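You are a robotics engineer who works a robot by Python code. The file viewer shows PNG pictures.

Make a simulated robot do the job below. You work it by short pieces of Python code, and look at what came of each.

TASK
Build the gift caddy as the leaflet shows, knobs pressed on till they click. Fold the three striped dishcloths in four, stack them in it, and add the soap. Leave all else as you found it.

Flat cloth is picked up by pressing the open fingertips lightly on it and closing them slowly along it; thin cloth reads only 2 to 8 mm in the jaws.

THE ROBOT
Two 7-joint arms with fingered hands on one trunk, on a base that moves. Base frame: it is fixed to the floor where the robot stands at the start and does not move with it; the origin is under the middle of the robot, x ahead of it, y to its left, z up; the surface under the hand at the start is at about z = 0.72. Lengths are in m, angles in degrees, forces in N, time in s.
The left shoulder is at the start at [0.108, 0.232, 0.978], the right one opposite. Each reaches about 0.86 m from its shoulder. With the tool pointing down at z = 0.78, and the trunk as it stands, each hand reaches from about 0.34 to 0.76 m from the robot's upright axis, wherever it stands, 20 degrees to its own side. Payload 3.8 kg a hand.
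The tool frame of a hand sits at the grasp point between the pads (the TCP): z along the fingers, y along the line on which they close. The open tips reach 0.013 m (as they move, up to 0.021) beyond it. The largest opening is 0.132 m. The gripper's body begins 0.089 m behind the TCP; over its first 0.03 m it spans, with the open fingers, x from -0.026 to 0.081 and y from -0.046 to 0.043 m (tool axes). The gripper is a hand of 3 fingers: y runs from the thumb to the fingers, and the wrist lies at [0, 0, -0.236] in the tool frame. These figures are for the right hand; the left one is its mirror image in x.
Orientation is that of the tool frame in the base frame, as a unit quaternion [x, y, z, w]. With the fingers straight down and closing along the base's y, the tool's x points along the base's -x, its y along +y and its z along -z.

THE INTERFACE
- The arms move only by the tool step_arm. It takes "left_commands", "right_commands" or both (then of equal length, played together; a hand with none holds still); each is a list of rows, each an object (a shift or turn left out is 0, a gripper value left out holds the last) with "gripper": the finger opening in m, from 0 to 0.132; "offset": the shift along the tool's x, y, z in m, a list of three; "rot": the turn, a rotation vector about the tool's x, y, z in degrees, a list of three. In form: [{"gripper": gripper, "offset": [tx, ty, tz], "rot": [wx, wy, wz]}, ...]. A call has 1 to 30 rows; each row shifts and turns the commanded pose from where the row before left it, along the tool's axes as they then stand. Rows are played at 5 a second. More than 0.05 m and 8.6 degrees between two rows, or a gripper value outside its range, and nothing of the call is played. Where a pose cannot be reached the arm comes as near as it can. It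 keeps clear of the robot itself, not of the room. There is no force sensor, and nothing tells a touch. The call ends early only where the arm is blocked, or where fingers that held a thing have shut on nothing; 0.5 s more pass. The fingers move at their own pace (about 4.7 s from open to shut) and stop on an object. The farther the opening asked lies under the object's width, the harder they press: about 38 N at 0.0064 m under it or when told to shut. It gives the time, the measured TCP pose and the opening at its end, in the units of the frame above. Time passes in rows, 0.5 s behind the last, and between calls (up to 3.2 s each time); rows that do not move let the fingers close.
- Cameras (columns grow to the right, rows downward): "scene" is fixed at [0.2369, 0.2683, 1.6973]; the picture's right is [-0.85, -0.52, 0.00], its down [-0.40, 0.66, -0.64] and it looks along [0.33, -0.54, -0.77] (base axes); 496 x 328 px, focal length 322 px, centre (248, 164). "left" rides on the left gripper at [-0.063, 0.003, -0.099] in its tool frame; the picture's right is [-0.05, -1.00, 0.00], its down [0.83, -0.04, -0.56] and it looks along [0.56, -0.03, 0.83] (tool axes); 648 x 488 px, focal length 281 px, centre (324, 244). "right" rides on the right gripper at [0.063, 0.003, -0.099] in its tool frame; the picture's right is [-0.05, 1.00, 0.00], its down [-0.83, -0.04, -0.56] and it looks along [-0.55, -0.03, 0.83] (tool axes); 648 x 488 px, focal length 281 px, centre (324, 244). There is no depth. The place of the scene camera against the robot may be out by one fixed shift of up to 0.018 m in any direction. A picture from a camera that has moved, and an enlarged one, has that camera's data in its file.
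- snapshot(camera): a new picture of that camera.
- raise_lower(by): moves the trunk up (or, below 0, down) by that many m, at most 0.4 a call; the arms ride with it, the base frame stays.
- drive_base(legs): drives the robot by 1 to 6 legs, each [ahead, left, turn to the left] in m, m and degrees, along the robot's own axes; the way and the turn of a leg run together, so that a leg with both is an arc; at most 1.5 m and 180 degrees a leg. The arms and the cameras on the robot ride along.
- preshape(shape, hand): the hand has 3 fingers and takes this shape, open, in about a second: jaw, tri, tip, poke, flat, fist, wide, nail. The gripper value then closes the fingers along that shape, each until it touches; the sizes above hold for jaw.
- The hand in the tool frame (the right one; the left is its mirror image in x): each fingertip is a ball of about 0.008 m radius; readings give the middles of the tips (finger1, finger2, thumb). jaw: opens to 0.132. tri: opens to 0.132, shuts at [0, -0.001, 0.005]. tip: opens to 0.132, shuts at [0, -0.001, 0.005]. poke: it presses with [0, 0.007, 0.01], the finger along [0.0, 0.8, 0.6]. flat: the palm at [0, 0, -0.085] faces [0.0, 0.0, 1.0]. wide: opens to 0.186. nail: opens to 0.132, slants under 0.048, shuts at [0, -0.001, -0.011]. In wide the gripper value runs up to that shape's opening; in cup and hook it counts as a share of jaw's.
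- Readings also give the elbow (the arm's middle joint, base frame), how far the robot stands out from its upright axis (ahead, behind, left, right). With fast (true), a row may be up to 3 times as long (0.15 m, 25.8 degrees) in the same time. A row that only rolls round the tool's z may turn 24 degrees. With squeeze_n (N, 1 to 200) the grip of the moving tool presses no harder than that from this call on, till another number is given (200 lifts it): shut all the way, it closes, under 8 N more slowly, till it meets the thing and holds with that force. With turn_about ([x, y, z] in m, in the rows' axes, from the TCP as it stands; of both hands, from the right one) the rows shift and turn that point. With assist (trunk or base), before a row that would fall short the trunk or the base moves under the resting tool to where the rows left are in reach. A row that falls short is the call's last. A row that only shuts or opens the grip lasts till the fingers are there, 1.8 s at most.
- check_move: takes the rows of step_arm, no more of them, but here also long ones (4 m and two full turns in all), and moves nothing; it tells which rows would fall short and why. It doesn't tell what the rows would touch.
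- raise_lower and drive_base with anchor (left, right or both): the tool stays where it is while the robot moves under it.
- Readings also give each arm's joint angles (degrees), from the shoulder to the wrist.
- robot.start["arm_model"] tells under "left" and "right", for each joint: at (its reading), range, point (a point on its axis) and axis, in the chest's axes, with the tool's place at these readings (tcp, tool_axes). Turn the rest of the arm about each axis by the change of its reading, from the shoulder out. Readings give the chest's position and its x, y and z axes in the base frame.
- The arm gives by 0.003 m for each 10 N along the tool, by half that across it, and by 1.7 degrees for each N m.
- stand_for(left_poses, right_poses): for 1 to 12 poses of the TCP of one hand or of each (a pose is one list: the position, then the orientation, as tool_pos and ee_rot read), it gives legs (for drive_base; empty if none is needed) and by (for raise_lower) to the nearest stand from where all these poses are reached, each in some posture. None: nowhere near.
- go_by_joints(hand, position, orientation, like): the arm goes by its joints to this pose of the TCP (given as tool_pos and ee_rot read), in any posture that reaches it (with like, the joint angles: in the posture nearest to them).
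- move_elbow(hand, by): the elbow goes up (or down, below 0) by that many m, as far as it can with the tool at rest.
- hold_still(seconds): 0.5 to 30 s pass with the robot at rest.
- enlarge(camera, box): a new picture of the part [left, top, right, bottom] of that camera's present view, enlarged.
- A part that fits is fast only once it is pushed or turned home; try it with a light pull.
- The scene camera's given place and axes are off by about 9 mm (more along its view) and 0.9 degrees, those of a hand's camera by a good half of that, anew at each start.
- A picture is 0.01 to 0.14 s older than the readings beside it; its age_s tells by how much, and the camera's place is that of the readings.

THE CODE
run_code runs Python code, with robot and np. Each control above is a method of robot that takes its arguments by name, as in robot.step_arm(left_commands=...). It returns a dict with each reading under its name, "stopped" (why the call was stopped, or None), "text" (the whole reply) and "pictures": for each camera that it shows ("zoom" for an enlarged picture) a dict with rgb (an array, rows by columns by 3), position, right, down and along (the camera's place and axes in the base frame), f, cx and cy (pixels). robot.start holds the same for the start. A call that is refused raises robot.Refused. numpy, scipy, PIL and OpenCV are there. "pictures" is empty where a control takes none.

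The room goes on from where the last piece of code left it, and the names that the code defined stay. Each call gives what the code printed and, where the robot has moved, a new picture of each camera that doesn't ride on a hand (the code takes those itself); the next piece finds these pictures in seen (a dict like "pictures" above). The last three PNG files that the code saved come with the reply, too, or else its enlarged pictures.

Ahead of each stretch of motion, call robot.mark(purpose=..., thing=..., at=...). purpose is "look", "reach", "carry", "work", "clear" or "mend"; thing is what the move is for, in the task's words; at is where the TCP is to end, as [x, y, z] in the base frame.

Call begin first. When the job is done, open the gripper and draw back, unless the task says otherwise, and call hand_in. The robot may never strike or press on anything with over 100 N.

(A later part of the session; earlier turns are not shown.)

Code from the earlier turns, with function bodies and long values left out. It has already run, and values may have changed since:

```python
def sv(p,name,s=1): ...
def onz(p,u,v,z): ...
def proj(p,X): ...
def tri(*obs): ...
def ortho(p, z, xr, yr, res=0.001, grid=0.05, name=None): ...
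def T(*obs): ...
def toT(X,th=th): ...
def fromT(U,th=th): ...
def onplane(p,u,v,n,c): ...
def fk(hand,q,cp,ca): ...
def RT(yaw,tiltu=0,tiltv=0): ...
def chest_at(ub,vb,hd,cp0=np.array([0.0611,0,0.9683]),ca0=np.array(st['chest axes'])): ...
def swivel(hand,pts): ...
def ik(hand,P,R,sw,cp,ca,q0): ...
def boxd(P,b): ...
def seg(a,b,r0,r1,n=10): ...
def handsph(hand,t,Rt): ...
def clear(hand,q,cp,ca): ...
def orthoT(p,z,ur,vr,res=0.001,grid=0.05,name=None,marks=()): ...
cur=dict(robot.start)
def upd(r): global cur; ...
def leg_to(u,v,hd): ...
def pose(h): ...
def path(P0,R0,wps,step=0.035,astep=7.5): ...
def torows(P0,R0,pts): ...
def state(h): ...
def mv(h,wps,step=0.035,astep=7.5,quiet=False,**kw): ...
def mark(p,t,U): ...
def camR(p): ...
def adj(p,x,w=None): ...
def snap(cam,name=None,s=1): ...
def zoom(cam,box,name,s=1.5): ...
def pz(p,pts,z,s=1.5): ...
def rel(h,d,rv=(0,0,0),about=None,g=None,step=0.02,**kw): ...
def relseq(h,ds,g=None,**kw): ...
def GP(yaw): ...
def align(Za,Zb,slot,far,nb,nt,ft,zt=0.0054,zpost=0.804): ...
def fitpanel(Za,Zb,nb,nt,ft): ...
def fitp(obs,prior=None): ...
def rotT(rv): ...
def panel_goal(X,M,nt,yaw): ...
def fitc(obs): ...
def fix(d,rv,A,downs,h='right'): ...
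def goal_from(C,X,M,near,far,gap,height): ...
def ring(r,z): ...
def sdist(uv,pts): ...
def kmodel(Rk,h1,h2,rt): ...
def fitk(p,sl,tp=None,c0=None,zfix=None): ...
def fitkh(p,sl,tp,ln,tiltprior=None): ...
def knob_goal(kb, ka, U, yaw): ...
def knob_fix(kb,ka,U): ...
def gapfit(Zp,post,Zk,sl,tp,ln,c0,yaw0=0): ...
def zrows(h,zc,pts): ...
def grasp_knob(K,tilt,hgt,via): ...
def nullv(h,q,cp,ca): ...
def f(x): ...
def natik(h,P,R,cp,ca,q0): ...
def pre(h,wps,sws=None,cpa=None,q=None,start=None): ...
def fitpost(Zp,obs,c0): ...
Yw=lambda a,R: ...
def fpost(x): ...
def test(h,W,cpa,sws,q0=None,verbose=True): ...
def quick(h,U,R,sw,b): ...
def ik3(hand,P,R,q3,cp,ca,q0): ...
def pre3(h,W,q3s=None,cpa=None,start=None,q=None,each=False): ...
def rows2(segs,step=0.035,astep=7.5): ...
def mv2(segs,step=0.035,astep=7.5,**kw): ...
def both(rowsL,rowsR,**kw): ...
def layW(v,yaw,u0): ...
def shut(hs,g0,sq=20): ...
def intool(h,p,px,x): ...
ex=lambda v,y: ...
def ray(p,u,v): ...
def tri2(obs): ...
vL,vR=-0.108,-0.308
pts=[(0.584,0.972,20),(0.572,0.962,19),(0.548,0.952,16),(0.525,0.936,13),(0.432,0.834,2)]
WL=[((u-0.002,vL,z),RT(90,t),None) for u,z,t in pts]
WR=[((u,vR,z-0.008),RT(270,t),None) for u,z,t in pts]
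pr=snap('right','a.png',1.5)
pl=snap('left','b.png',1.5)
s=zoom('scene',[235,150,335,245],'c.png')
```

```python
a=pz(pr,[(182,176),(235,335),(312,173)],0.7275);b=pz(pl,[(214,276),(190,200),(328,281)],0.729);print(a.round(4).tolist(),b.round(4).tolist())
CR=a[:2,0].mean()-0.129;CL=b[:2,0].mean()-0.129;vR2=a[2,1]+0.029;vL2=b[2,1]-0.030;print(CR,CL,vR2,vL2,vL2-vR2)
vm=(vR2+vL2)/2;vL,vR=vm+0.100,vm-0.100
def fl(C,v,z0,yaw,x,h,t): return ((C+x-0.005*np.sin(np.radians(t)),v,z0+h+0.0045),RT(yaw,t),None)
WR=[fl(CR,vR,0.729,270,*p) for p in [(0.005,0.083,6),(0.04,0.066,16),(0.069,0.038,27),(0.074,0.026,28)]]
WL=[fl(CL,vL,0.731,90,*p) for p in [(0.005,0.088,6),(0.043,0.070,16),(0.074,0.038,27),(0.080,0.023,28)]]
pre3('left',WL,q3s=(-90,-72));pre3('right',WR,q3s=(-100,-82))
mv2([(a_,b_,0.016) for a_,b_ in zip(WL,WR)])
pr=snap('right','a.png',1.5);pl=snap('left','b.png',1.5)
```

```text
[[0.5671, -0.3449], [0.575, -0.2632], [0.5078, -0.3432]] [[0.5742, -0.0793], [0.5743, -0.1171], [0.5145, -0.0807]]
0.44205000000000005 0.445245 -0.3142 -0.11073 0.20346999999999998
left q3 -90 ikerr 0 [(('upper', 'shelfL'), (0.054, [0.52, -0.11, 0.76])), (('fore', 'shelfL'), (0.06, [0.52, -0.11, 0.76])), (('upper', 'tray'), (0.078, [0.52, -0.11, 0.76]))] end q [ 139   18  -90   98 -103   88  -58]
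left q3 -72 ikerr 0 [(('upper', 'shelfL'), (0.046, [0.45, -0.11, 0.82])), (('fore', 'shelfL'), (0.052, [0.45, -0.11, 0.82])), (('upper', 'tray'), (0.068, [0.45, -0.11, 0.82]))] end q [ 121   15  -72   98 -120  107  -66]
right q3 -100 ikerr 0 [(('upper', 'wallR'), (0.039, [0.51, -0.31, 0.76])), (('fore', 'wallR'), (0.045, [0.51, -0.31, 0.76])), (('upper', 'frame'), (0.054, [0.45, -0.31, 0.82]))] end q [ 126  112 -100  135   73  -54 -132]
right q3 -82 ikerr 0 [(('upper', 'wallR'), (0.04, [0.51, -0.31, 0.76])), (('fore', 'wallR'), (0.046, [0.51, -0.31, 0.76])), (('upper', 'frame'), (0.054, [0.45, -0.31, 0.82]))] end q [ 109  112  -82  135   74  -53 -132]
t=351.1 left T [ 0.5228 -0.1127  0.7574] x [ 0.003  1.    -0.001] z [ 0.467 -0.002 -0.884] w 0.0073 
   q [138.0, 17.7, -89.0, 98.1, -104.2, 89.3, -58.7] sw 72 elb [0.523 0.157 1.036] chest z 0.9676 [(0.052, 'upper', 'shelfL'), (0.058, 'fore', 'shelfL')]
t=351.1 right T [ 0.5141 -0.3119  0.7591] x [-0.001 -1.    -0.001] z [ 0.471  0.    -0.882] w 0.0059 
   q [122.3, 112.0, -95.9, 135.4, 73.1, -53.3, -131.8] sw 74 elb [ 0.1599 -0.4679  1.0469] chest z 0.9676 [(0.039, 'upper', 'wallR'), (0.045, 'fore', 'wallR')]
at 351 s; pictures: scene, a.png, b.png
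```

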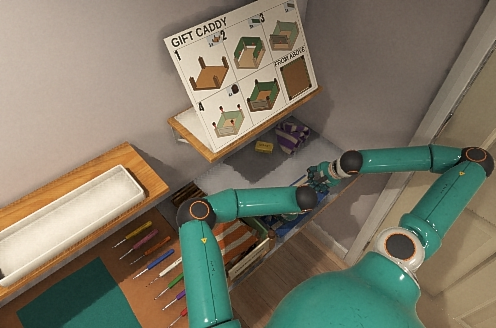

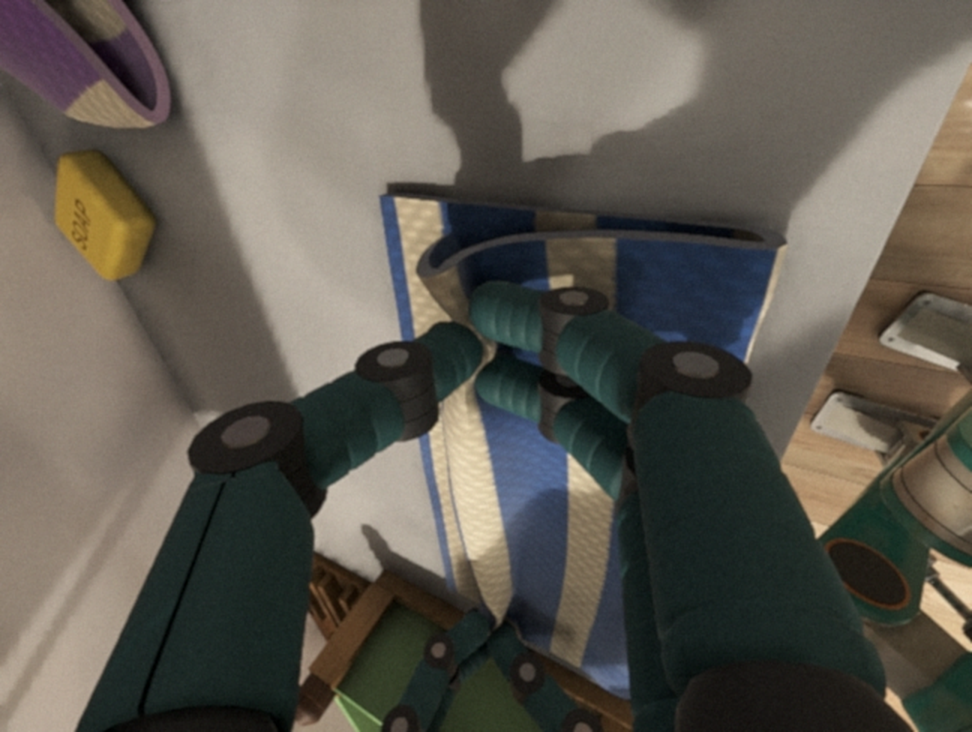

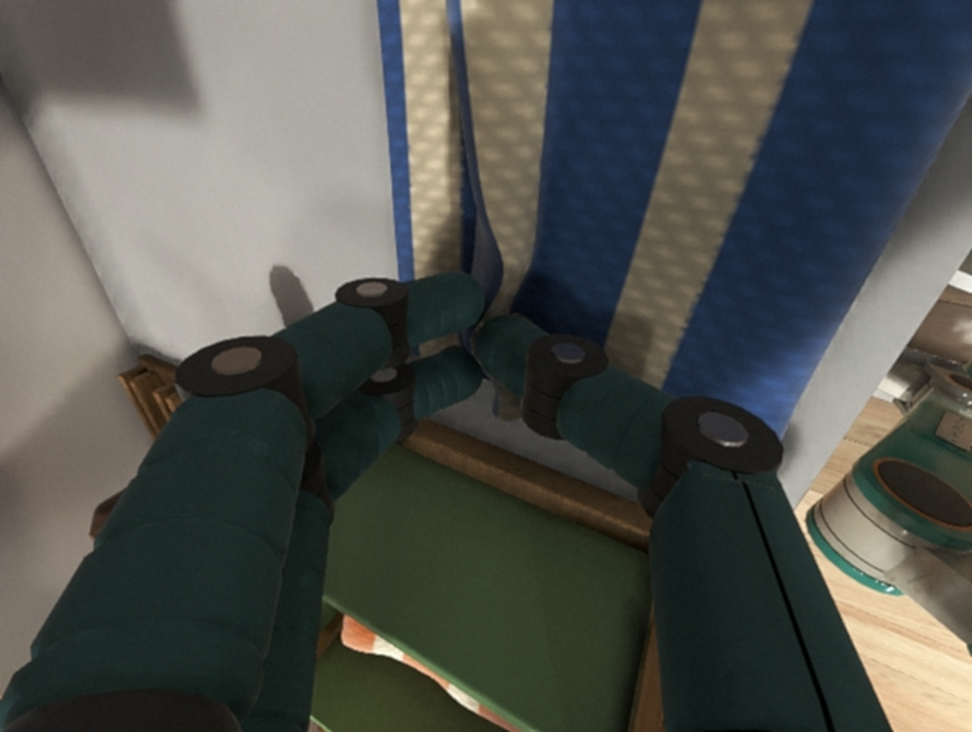

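```python
print(state('left')); print(state('right'))
pl=snap('left','l.png',1.5); pr=snap('right','r.png',1.5); ps=zoom('scene',[235,150,335,245],'s.png')
```

```text
t=351.1 left T [ 0.5228 -0.1127  0.7574] x [ 0.003  1.    -0.001] z [ 0.467 -0.002 -0.884] w 0.0073 
   q [138.0, 17.7, -89.0, 98.1, -104.2, 89.3, -58.7] sw 72 elb [0.523 0.157 1.036] chest z 0.9676 [(0.052, 'upper', 'shelfL'), (0.058, 'fore', 'shelfL')]
None
t=351.1 right T [ 0.5141 -0.3119  0.7591] x [-0.001 -1.    -0.001] z [ 0.471  0.    -0.882] w 0.0059 
   q [122.3, 112.0, -95.9, 135.4, 73.1, -53.3, -131.8] sw 74 elb [ 0.1599 -0.4679  1.0469] chest z 0.9676 [(0.039, 'upper', 'wallR'), (0.045, 'fore', 'wallR')]
None
at 351 s; pictures: l.png, r.png, s.png
```

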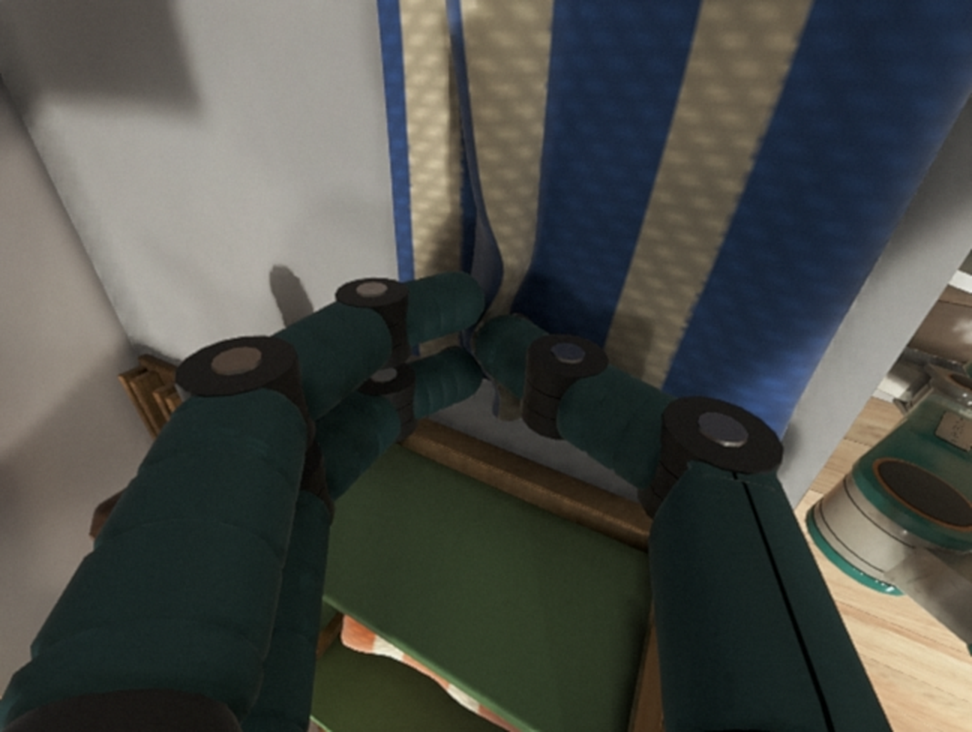

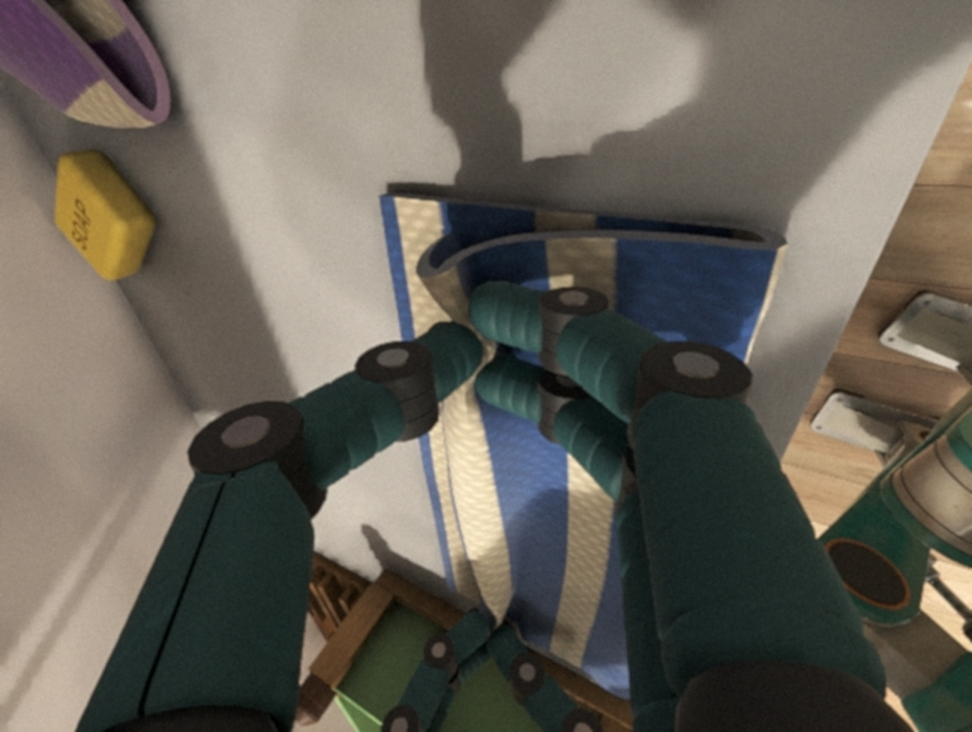

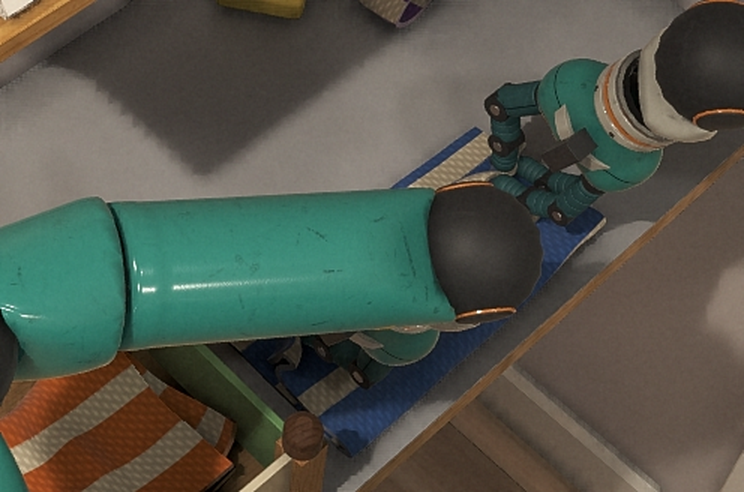

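```python
a=zoom('right',[235,110,365,240],'a.png',1.5)
b=zoom('left',[250,130,400,300],'b.png',1.5)
c=zoom('right',[270,330,400,460],'c.png',1.5)
```

```text
at 351 s; pictures: a.png, b.png, c.png
```

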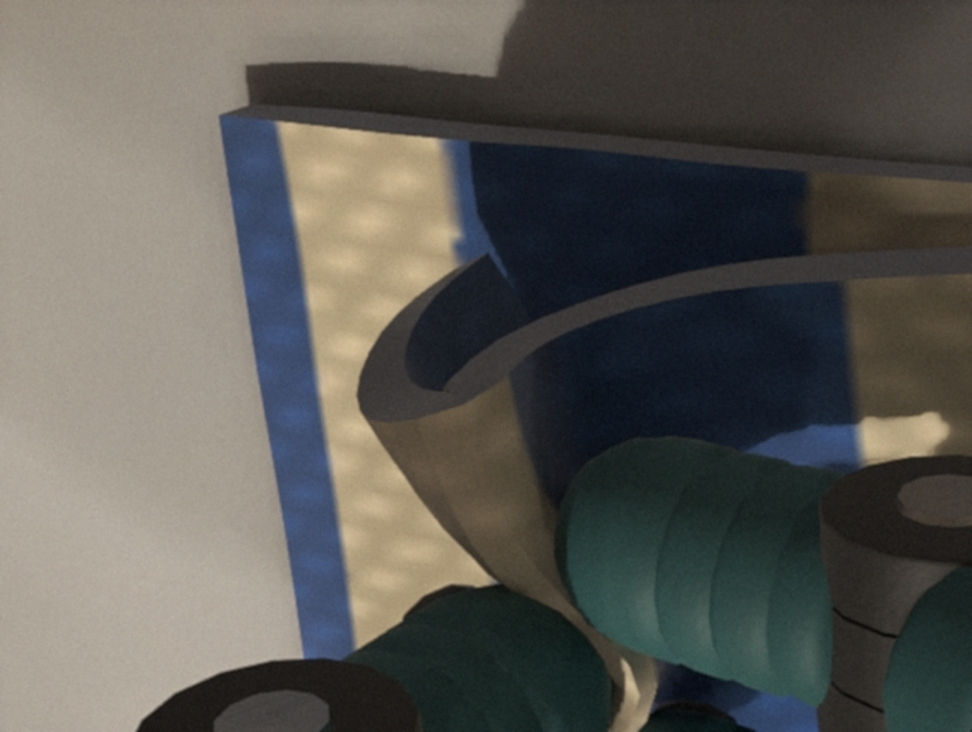

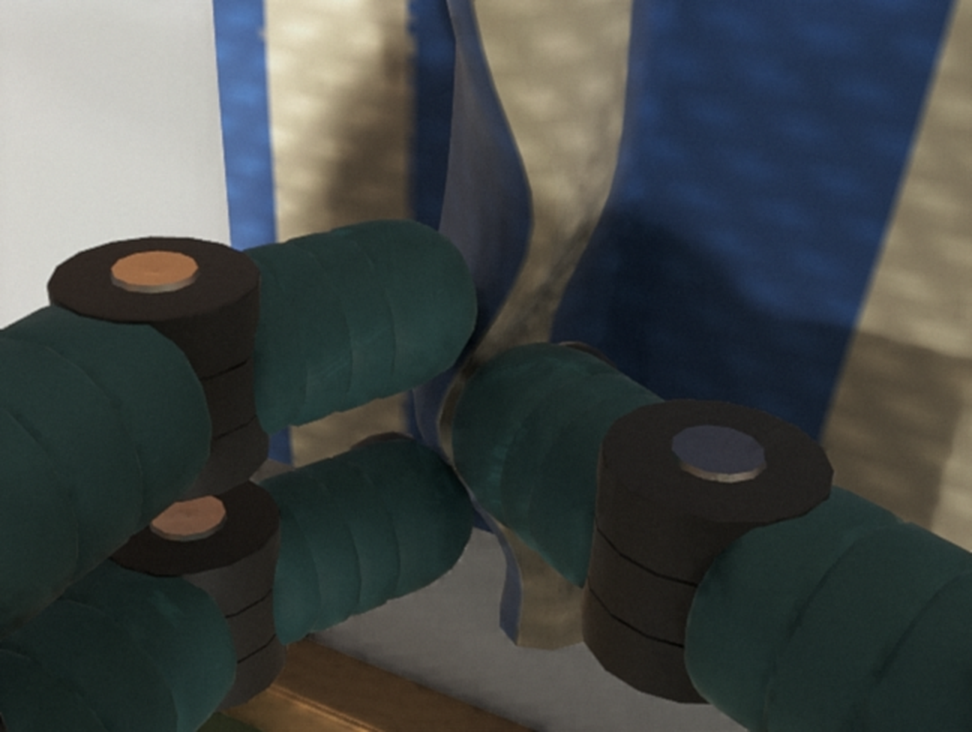

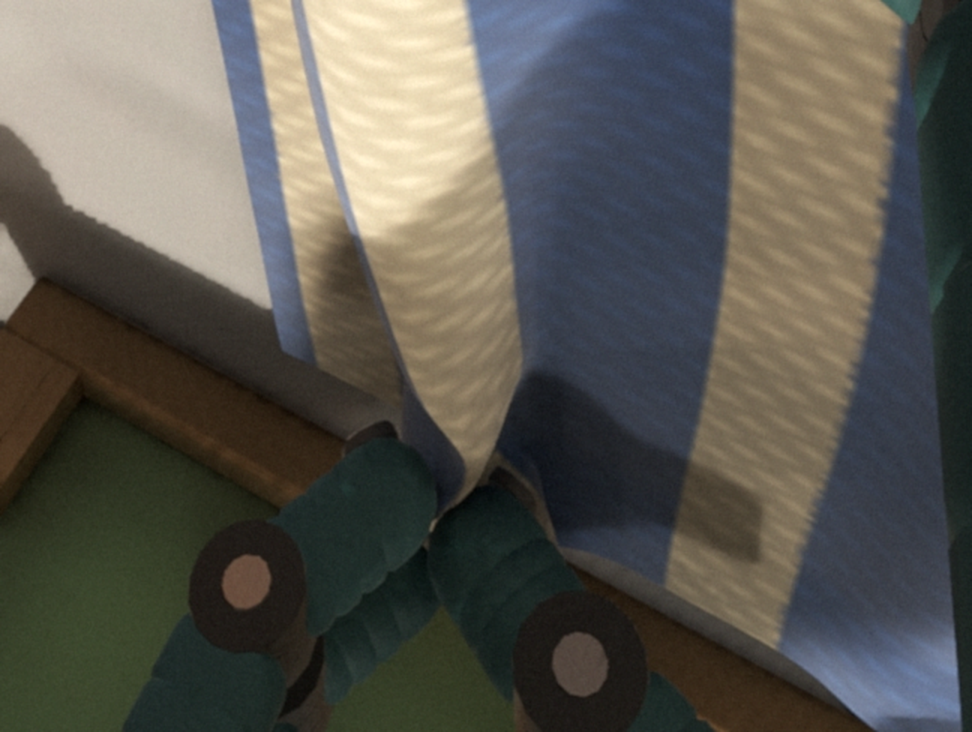

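```python
mark('work','blue striped dishcloth: first fold',(0.510,-0.312,0.747))
r=mv2([(((0.5205,-0.1127,0.7525),RT(90,23),None),((0.5115,-0.3119,0.7535),RT(270,23),None)),
       (((0.5185,-0.1127,0.748),RT(90,17),None),((0.5095,-0.3119,0.7475),RT(270,17),None))],step=0.004,astep=4)
pl=snap('left','l.png',1.5); pr=snap('right','r.png',1.5); a=zoom('right',[235,110,365,240],'a.png',1.5)
```

```text
t=352.3 left T [ 0.5192 -0.1132  0.7493] x [ 0.002  1.    -0.002] z [ 0.295 -0.002 -0.955] w 0.0073 
   q [134.5, 19.9, -85.5, 93.6, -97.3, 86.8, -66.4] sw 77 elb [0.5321 0.1716 1.0211] chest z 0.9676 [(0.044, 'upper', 'shelfL'), (0.05, 'fore', 'shelfL')]
t=352.3 right T [ 0.5095 -0.3116  0.7483] x [ 0.002 -1.     0.002] z [ 0.288 -0.001 -0.958] w 0.0059 
   q [123.1, 105.7, -94.5, 128.4, 85.0, -62.7, -138.1] sw 74 elb [ 0.1959 -0.4657  1.0462] chest z 0.9676 [(0.034, 'upper', 'frame'), (0.04, 'fore', 'frame')]
at 352 s; pictures: scene, l.png, r.png, a.png
```

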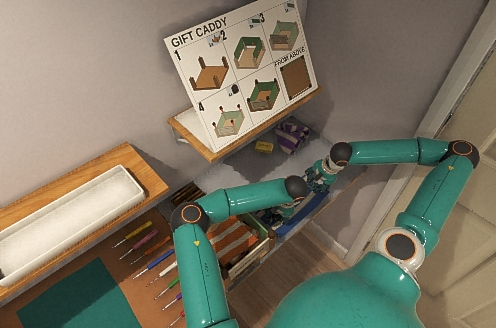

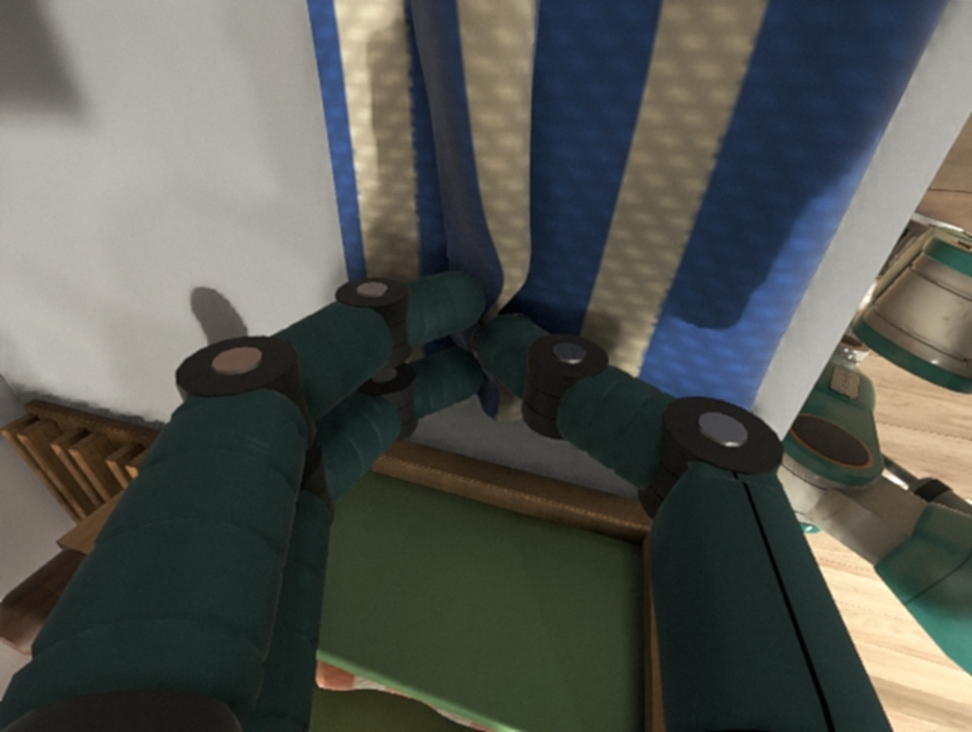

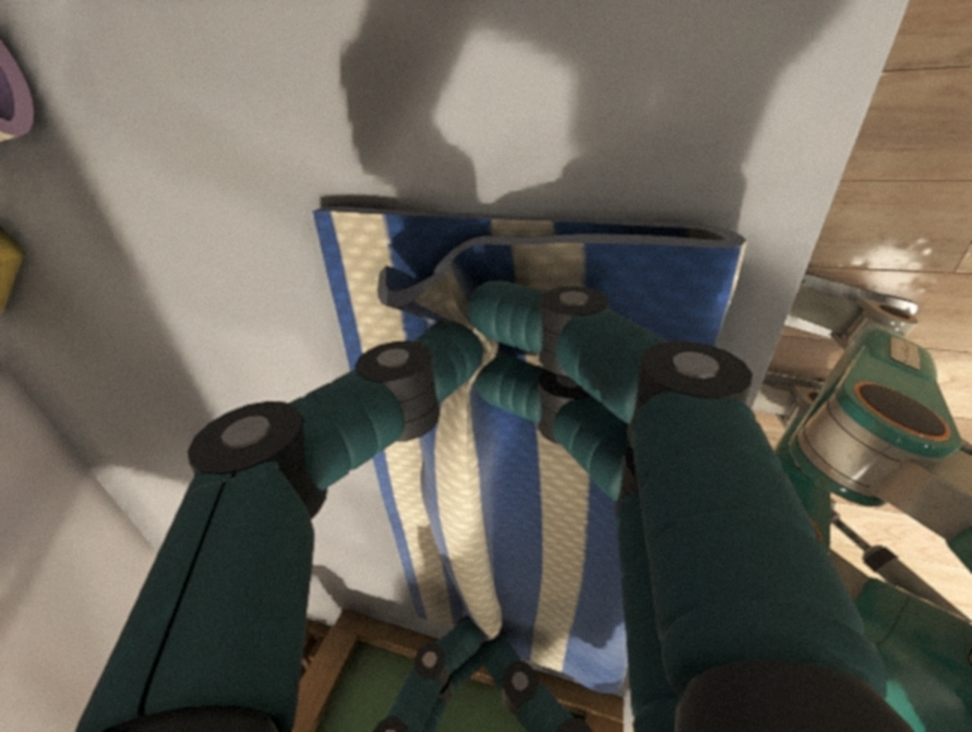

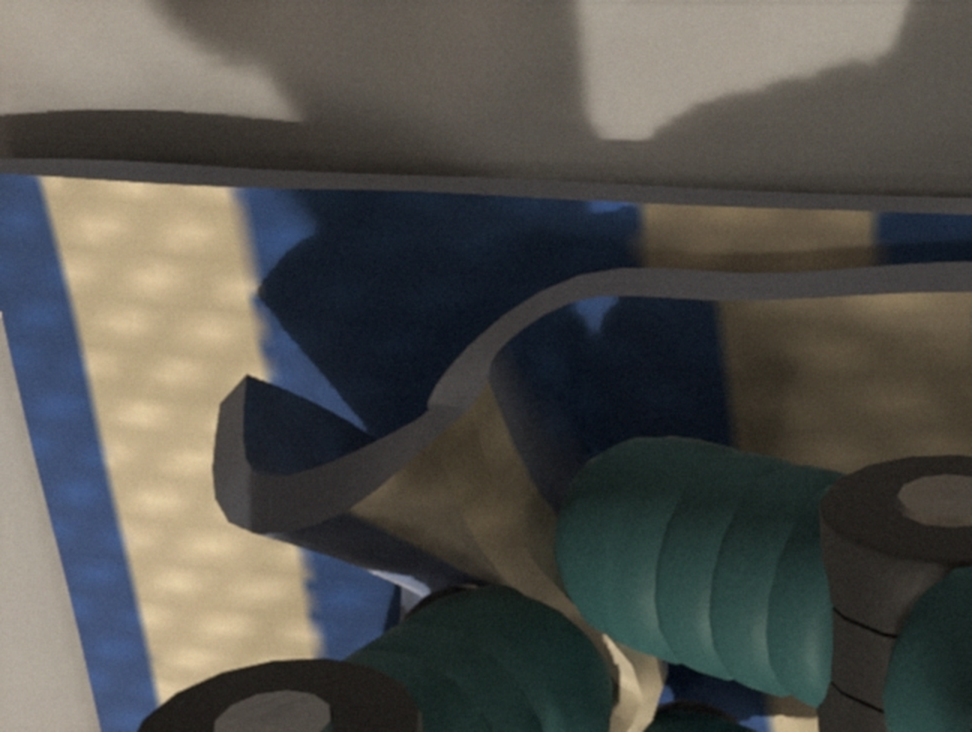

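```python
mark('clear','blue striped dishcloth',(0.517,-0.312,0.79))
r=mv2([(((0.5195,-0.1127,0.747),RT(90,14),0.012),((0.5105,-0.3119,0.7465),RT(270,14),0.012)),
       (((0.522,-0.1127,0.7465),RT(90,11),0.018),((0.513,-0.3119,0.746),RT(270,11),0.018)),
       (((0.525,-0.1127,0.7465),RT(90,9),0.024),((0.516,-0.3119,0.746),RT(270,9),0.024)),
       (((0.528,-0.1127,0.7465),RT(90,8),0.030),((0.519,-0.3119,0.746),RT(270,8),0.030)),
       (((0.530,-0.1127,0.7465),RT(90,8),0.034),((0.521,-0.3119,0.746),RT(270,8),0.034))],step=0.004,astep=4)
pl=snap('left','l.png',1.5); pr=snap('right','r.png',1.5); a=zoom('right',[200,110,365,250],'a.png',1.5)
```

```text
t=353.8 left T [ 0.5304 -0.1117  0.746 ] x [0.003 1.    0.003] z [ 0.132  0.003 -0.991] w 0.0398 
   q [131.3, 21.5, -82.5, 86.7, -90.6, 86.2, -76.1] sw 81 elb [0.5393 0.1827 1.0069] chest z 0.9676 [(0.041, 'upper', 'shelfL'), (0.047, 'fore', 'shelfL')]
t=353.8 right T [ 0.5212 -0.3124  0.746 ] x [ 0.003 -1.     0.   ] z [ 0.14  0.   -0.99] w 0.0347 
   q [123.8, 98.5, -93.6, 119.1, 93.4, -70.3, -142.8] sw 74 elb [ 0.2357 -0.4596  1.0439] chest z 0.9676 [(0.028, 'upper', 'frame'), (0.034, 'fore', 'frame')]
at 354 s; pictures: scene, l.png, r.png, a.png
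```

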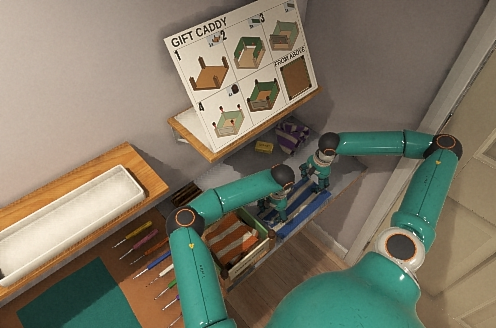

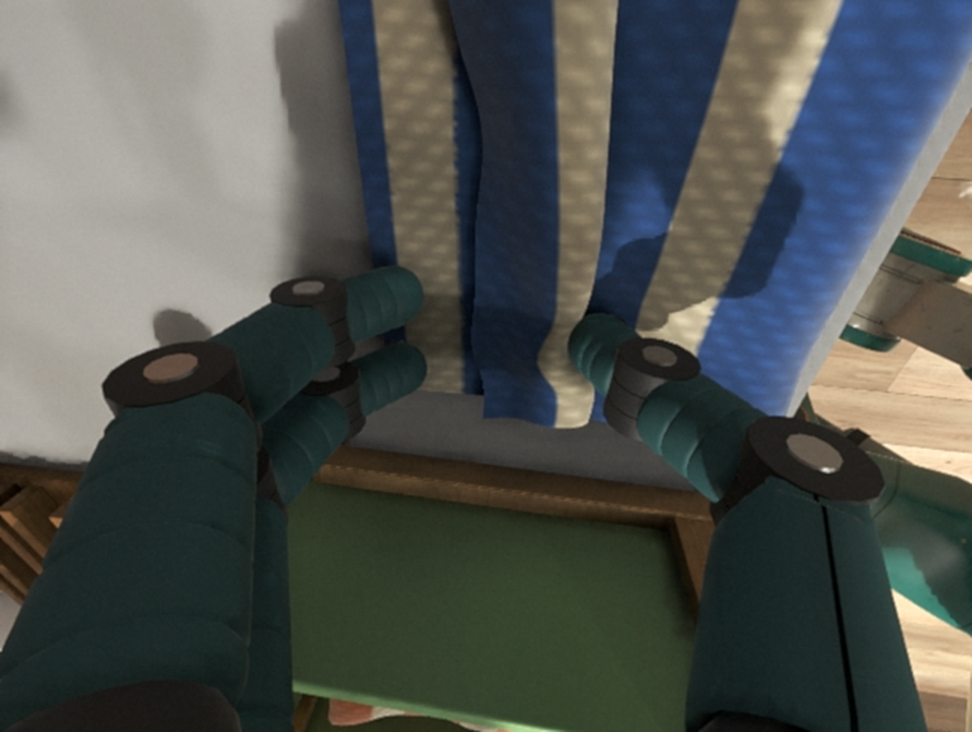

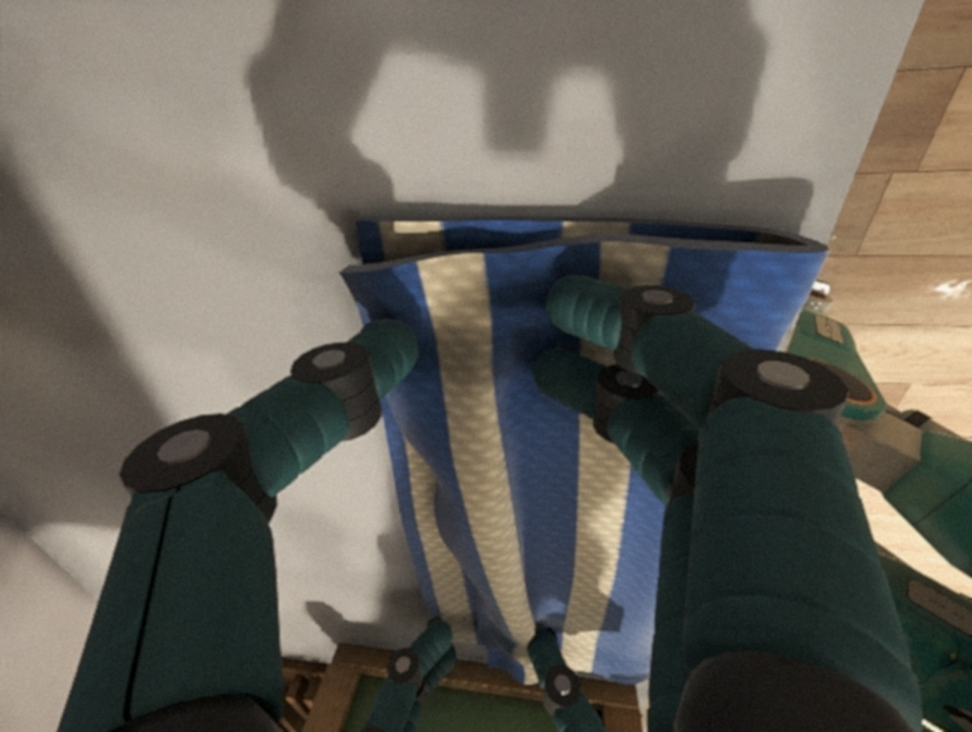

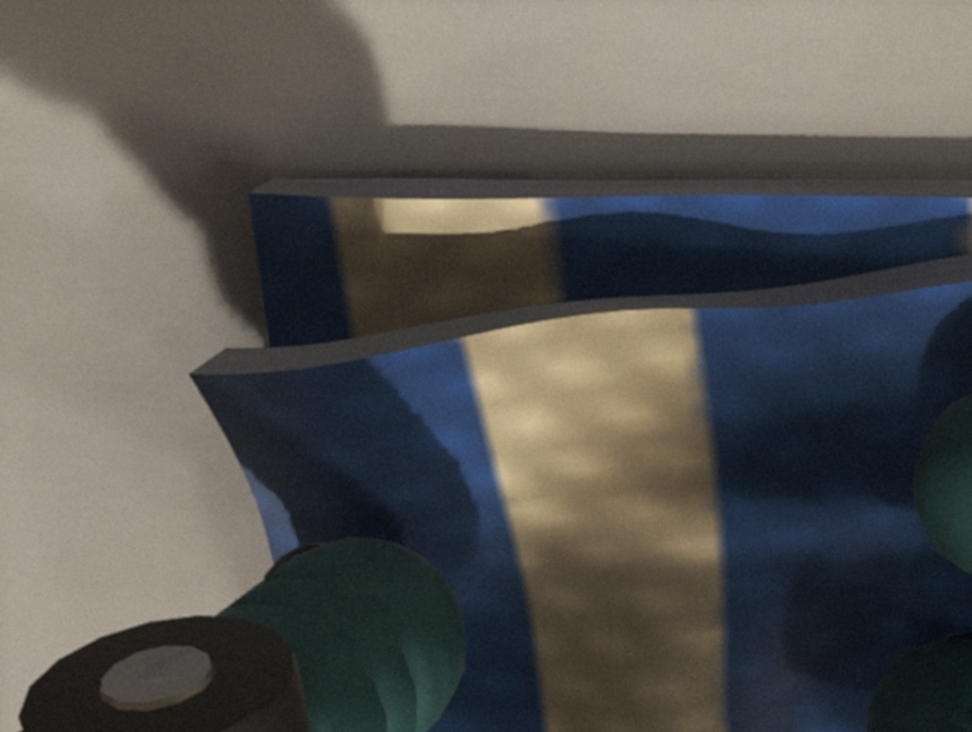

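```python
a=zoom('right',[270,370,420,480],'a.png',1.5)
b=zoom('left',[260,180,450,320],'b.png',1.5)
print(pz(pl,[(475,300),(485,415),(480,150),(452,10),(375,250),(345,20)],0.731))
print(pz(pr,[(342,272),(358,222),(826,250)],0.731))
ps=zoom('scene',[235,150,335,245],'s.png')
```

```text
[[ 0.53578 -0.11992]
 [ 0.53062 -0.0762 ]
 [ 0.536   -0.15971]
 [ 0.54307 -0.18564]
 [ 0.56508 -0.13222]
 [ 0.56676 -0.18311]]
[[ 0.5633  -0.33128]
 [ 0.55472 -0.34615]
 [ 0.4308  -0.33726]]
at 354 s; pictures: a.png, b.png, s.png
```

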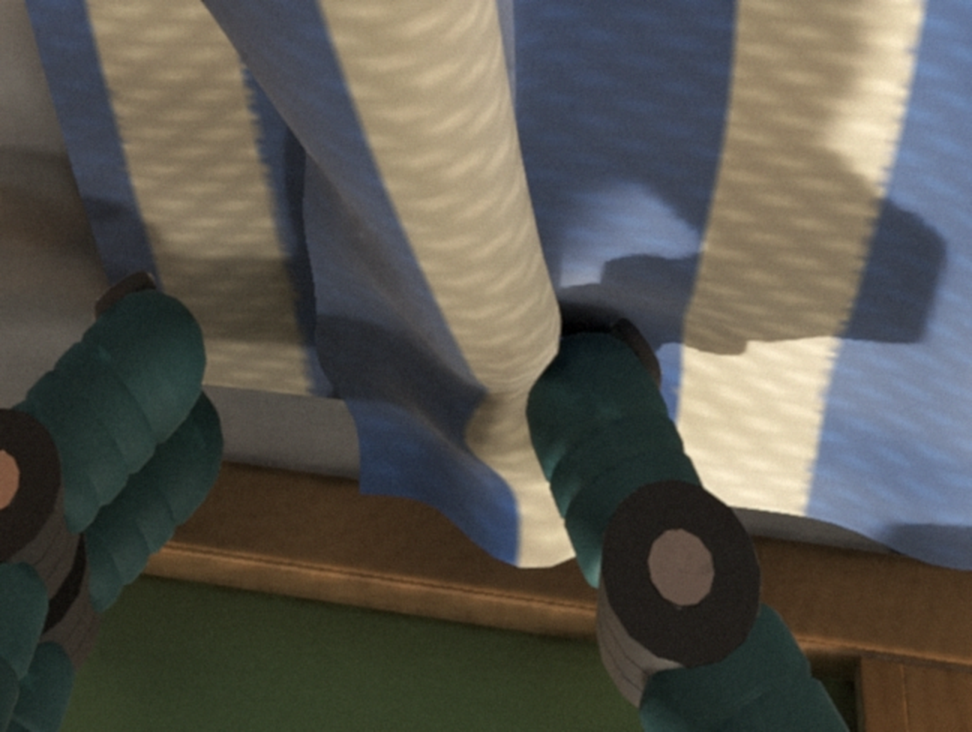

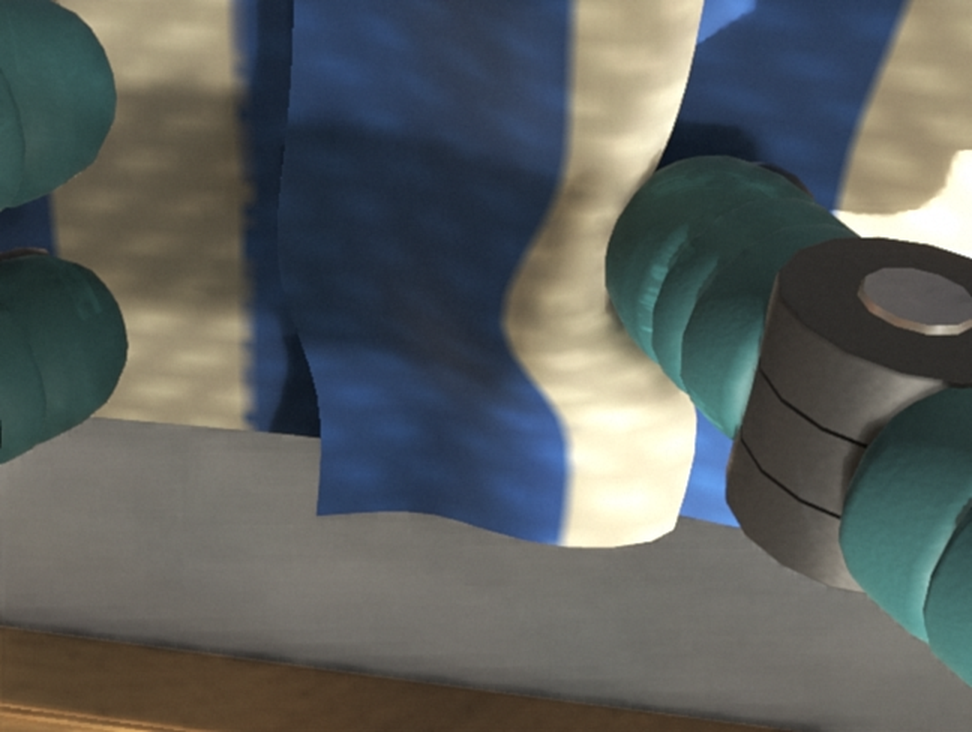

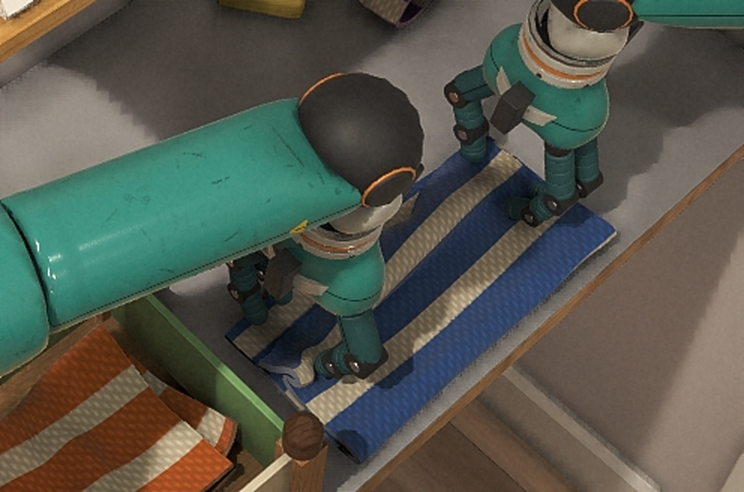

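```python
pre3('left',[((0.525,-0.1127,0.765),RT(90,5)),((0.505,-0.1127,0.765),RT(90,1)),((0.503,-0.1127,0.742),RT(90,0))],q3s=(-85,-72))
mark('work','blue striped dishcloth: smooth the folded edge',(0.503,-0.113,0.745))
r=mv('left',[((0.527,-0.1127,0.763),RT(90,5),0.032),((0.512,-0.1127,0.767),RT(90,2),0.030),((0.503,-0.1127,0.760),RT(90,0),0.030)],step=0.012,astep=4)
pl=snap('left','l.png',1.5); a=zoom('right',[270,370,420,480],'a.png',1.5); ps=zoom('scene',[235,150,335,245],'s.png')
print(cur['left_fingertips'])
```

```text
left q3 -85 ikerr 0 [(('upper', 'shelfL'), (0.039, [0.52, -0.11, 0.76])), (('fore', 'shelfL'), (0.045, [0.52, -0.11, 0.76])), (('upper', 'tray'), (0.059, [0.52, -0.11, 0.76]))] end q [133  22 -85  86 -81  82 -78]
left q3 -72 ikerr 0 [(('upper', 'shelfL'), (0.053, [0.52, -0.11, 0.76])), (('fore', 'shelfL'), (0.059, [0.52, -0.11, 0.76])), (('fore', 'shelfR'), (0.073, [0.52, -0.11, 0.76]))] end q [123  20 -72  86 -92  94 -77]
t=355.4 left T [ 0.5019 -0.1129  0.7592] x [-0.005  1.    -0.002] z [ 0.003 -0.002 -1.   ] w 0.0297 
   q [130.5, 21.6, -78.8, 86.3, -84.5, 87.7, -76.6] sw 84 elb [0.5401 0.184  1.004 ] chest z 0.9676 [(0.042, 'upper', 'shelfL'), (0.048, 'fore', 'shelfL')]
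[[-0.0117, 0.0231, 0.0056], [0.0121, 0.0225, 0.0047], [0.0004, -0.0244, 0.0039]]
at 355 s; pictures: scene, l.png, a.png, s.png
```

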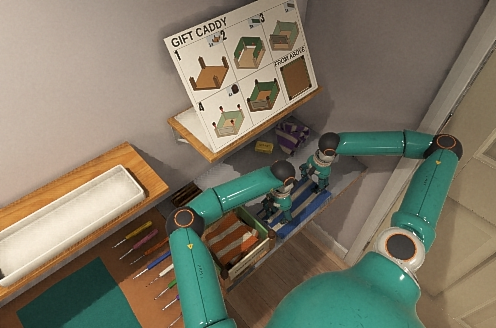

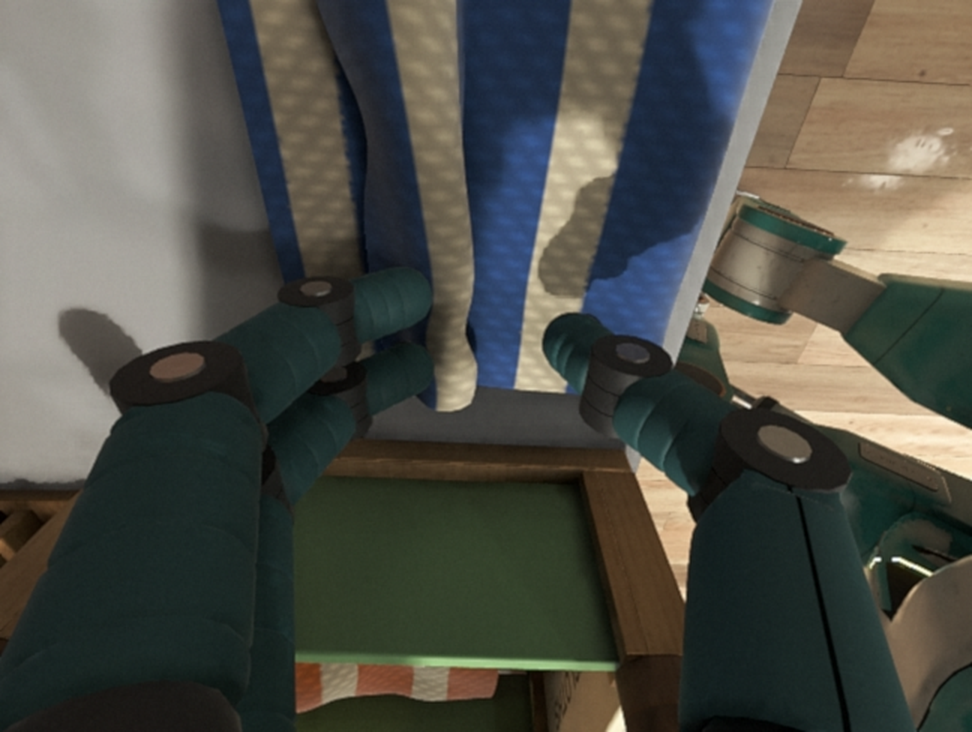

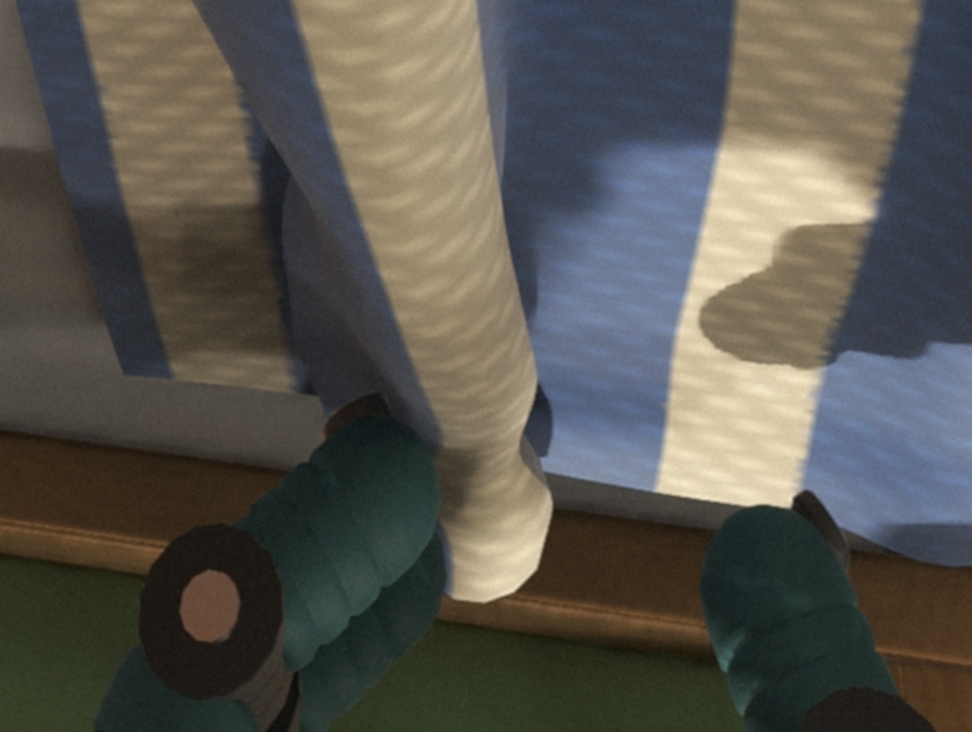

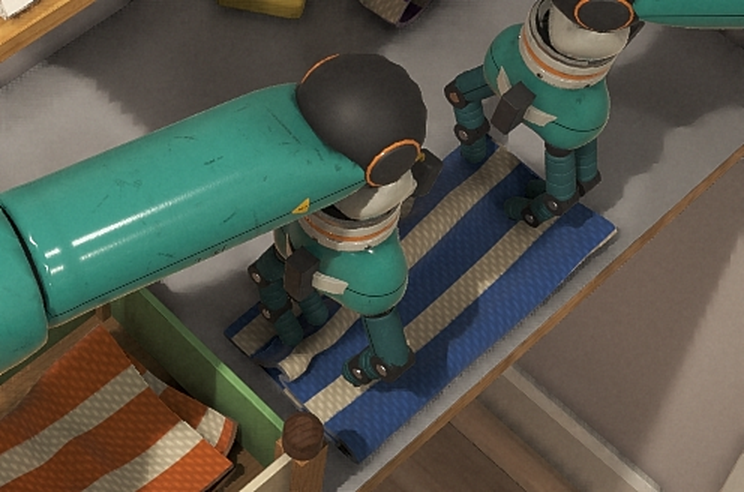

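```python
mark('work','blue striped dishcloth: smooth the folded edge',(0.518,-0.113,0.742))
r=mv('left',[((0.504,-0.1127,0.7415),RT(90,-0.5),0.030)],step=0.007,astep=4)
W=[((0.504+0.003*k,-0.1127,0.7415),RT(90,-0.5),0.030+0.0055*k) for k in range(1,6)]
r=mv('left',W,step=0.01)
pl=snap('left','l.png',1.5); a=zoom('right',[270,370,420,480],'a.png',1.5); ps=zoom('scene',[235,150,335,245],'s.png')
print(cur['left_fingertips'])
```

```text
t=356.5 left T [ 0.5043 -0.1129  0.743 ] x [ 0.005  1.    -0.   ] z [-0.003 -0.    -1.   ] w 0.03 
   q [129.0, 21.2, -79.8, 85.7, -85.5, 86.7, -77.7] sw 85 elb [0.5404 0.1833 0.9941] chest z 0.9676 [(0.045, 'upper', 'shelfL'), (0.051, 'fore', 'shelfL')]
t=358.0 left T [ 0.519  -0.1132  0.7419] x [-0.005  1.    -0.002] z [-0.011 -0.002 -1.   ] w 0.0529 
   q [128.5, 21.4, -79.7, 82.9, -85.3, 86.7, -80.3] sw 85 elb [0.5417 0.1857 0.992 ] chest z 0.9676 [(0.046, 'upper', 'shelfL'), (0.052, 'fore', 'shelfL')]
[[-0.0123, 0.0342, 0.0035], [0.0123, 0.0344, 0.0044], [-0.0002, -0.0323, 0.0031]]
at 359 s; pictures: scene, l.png, a.png, s.png
```

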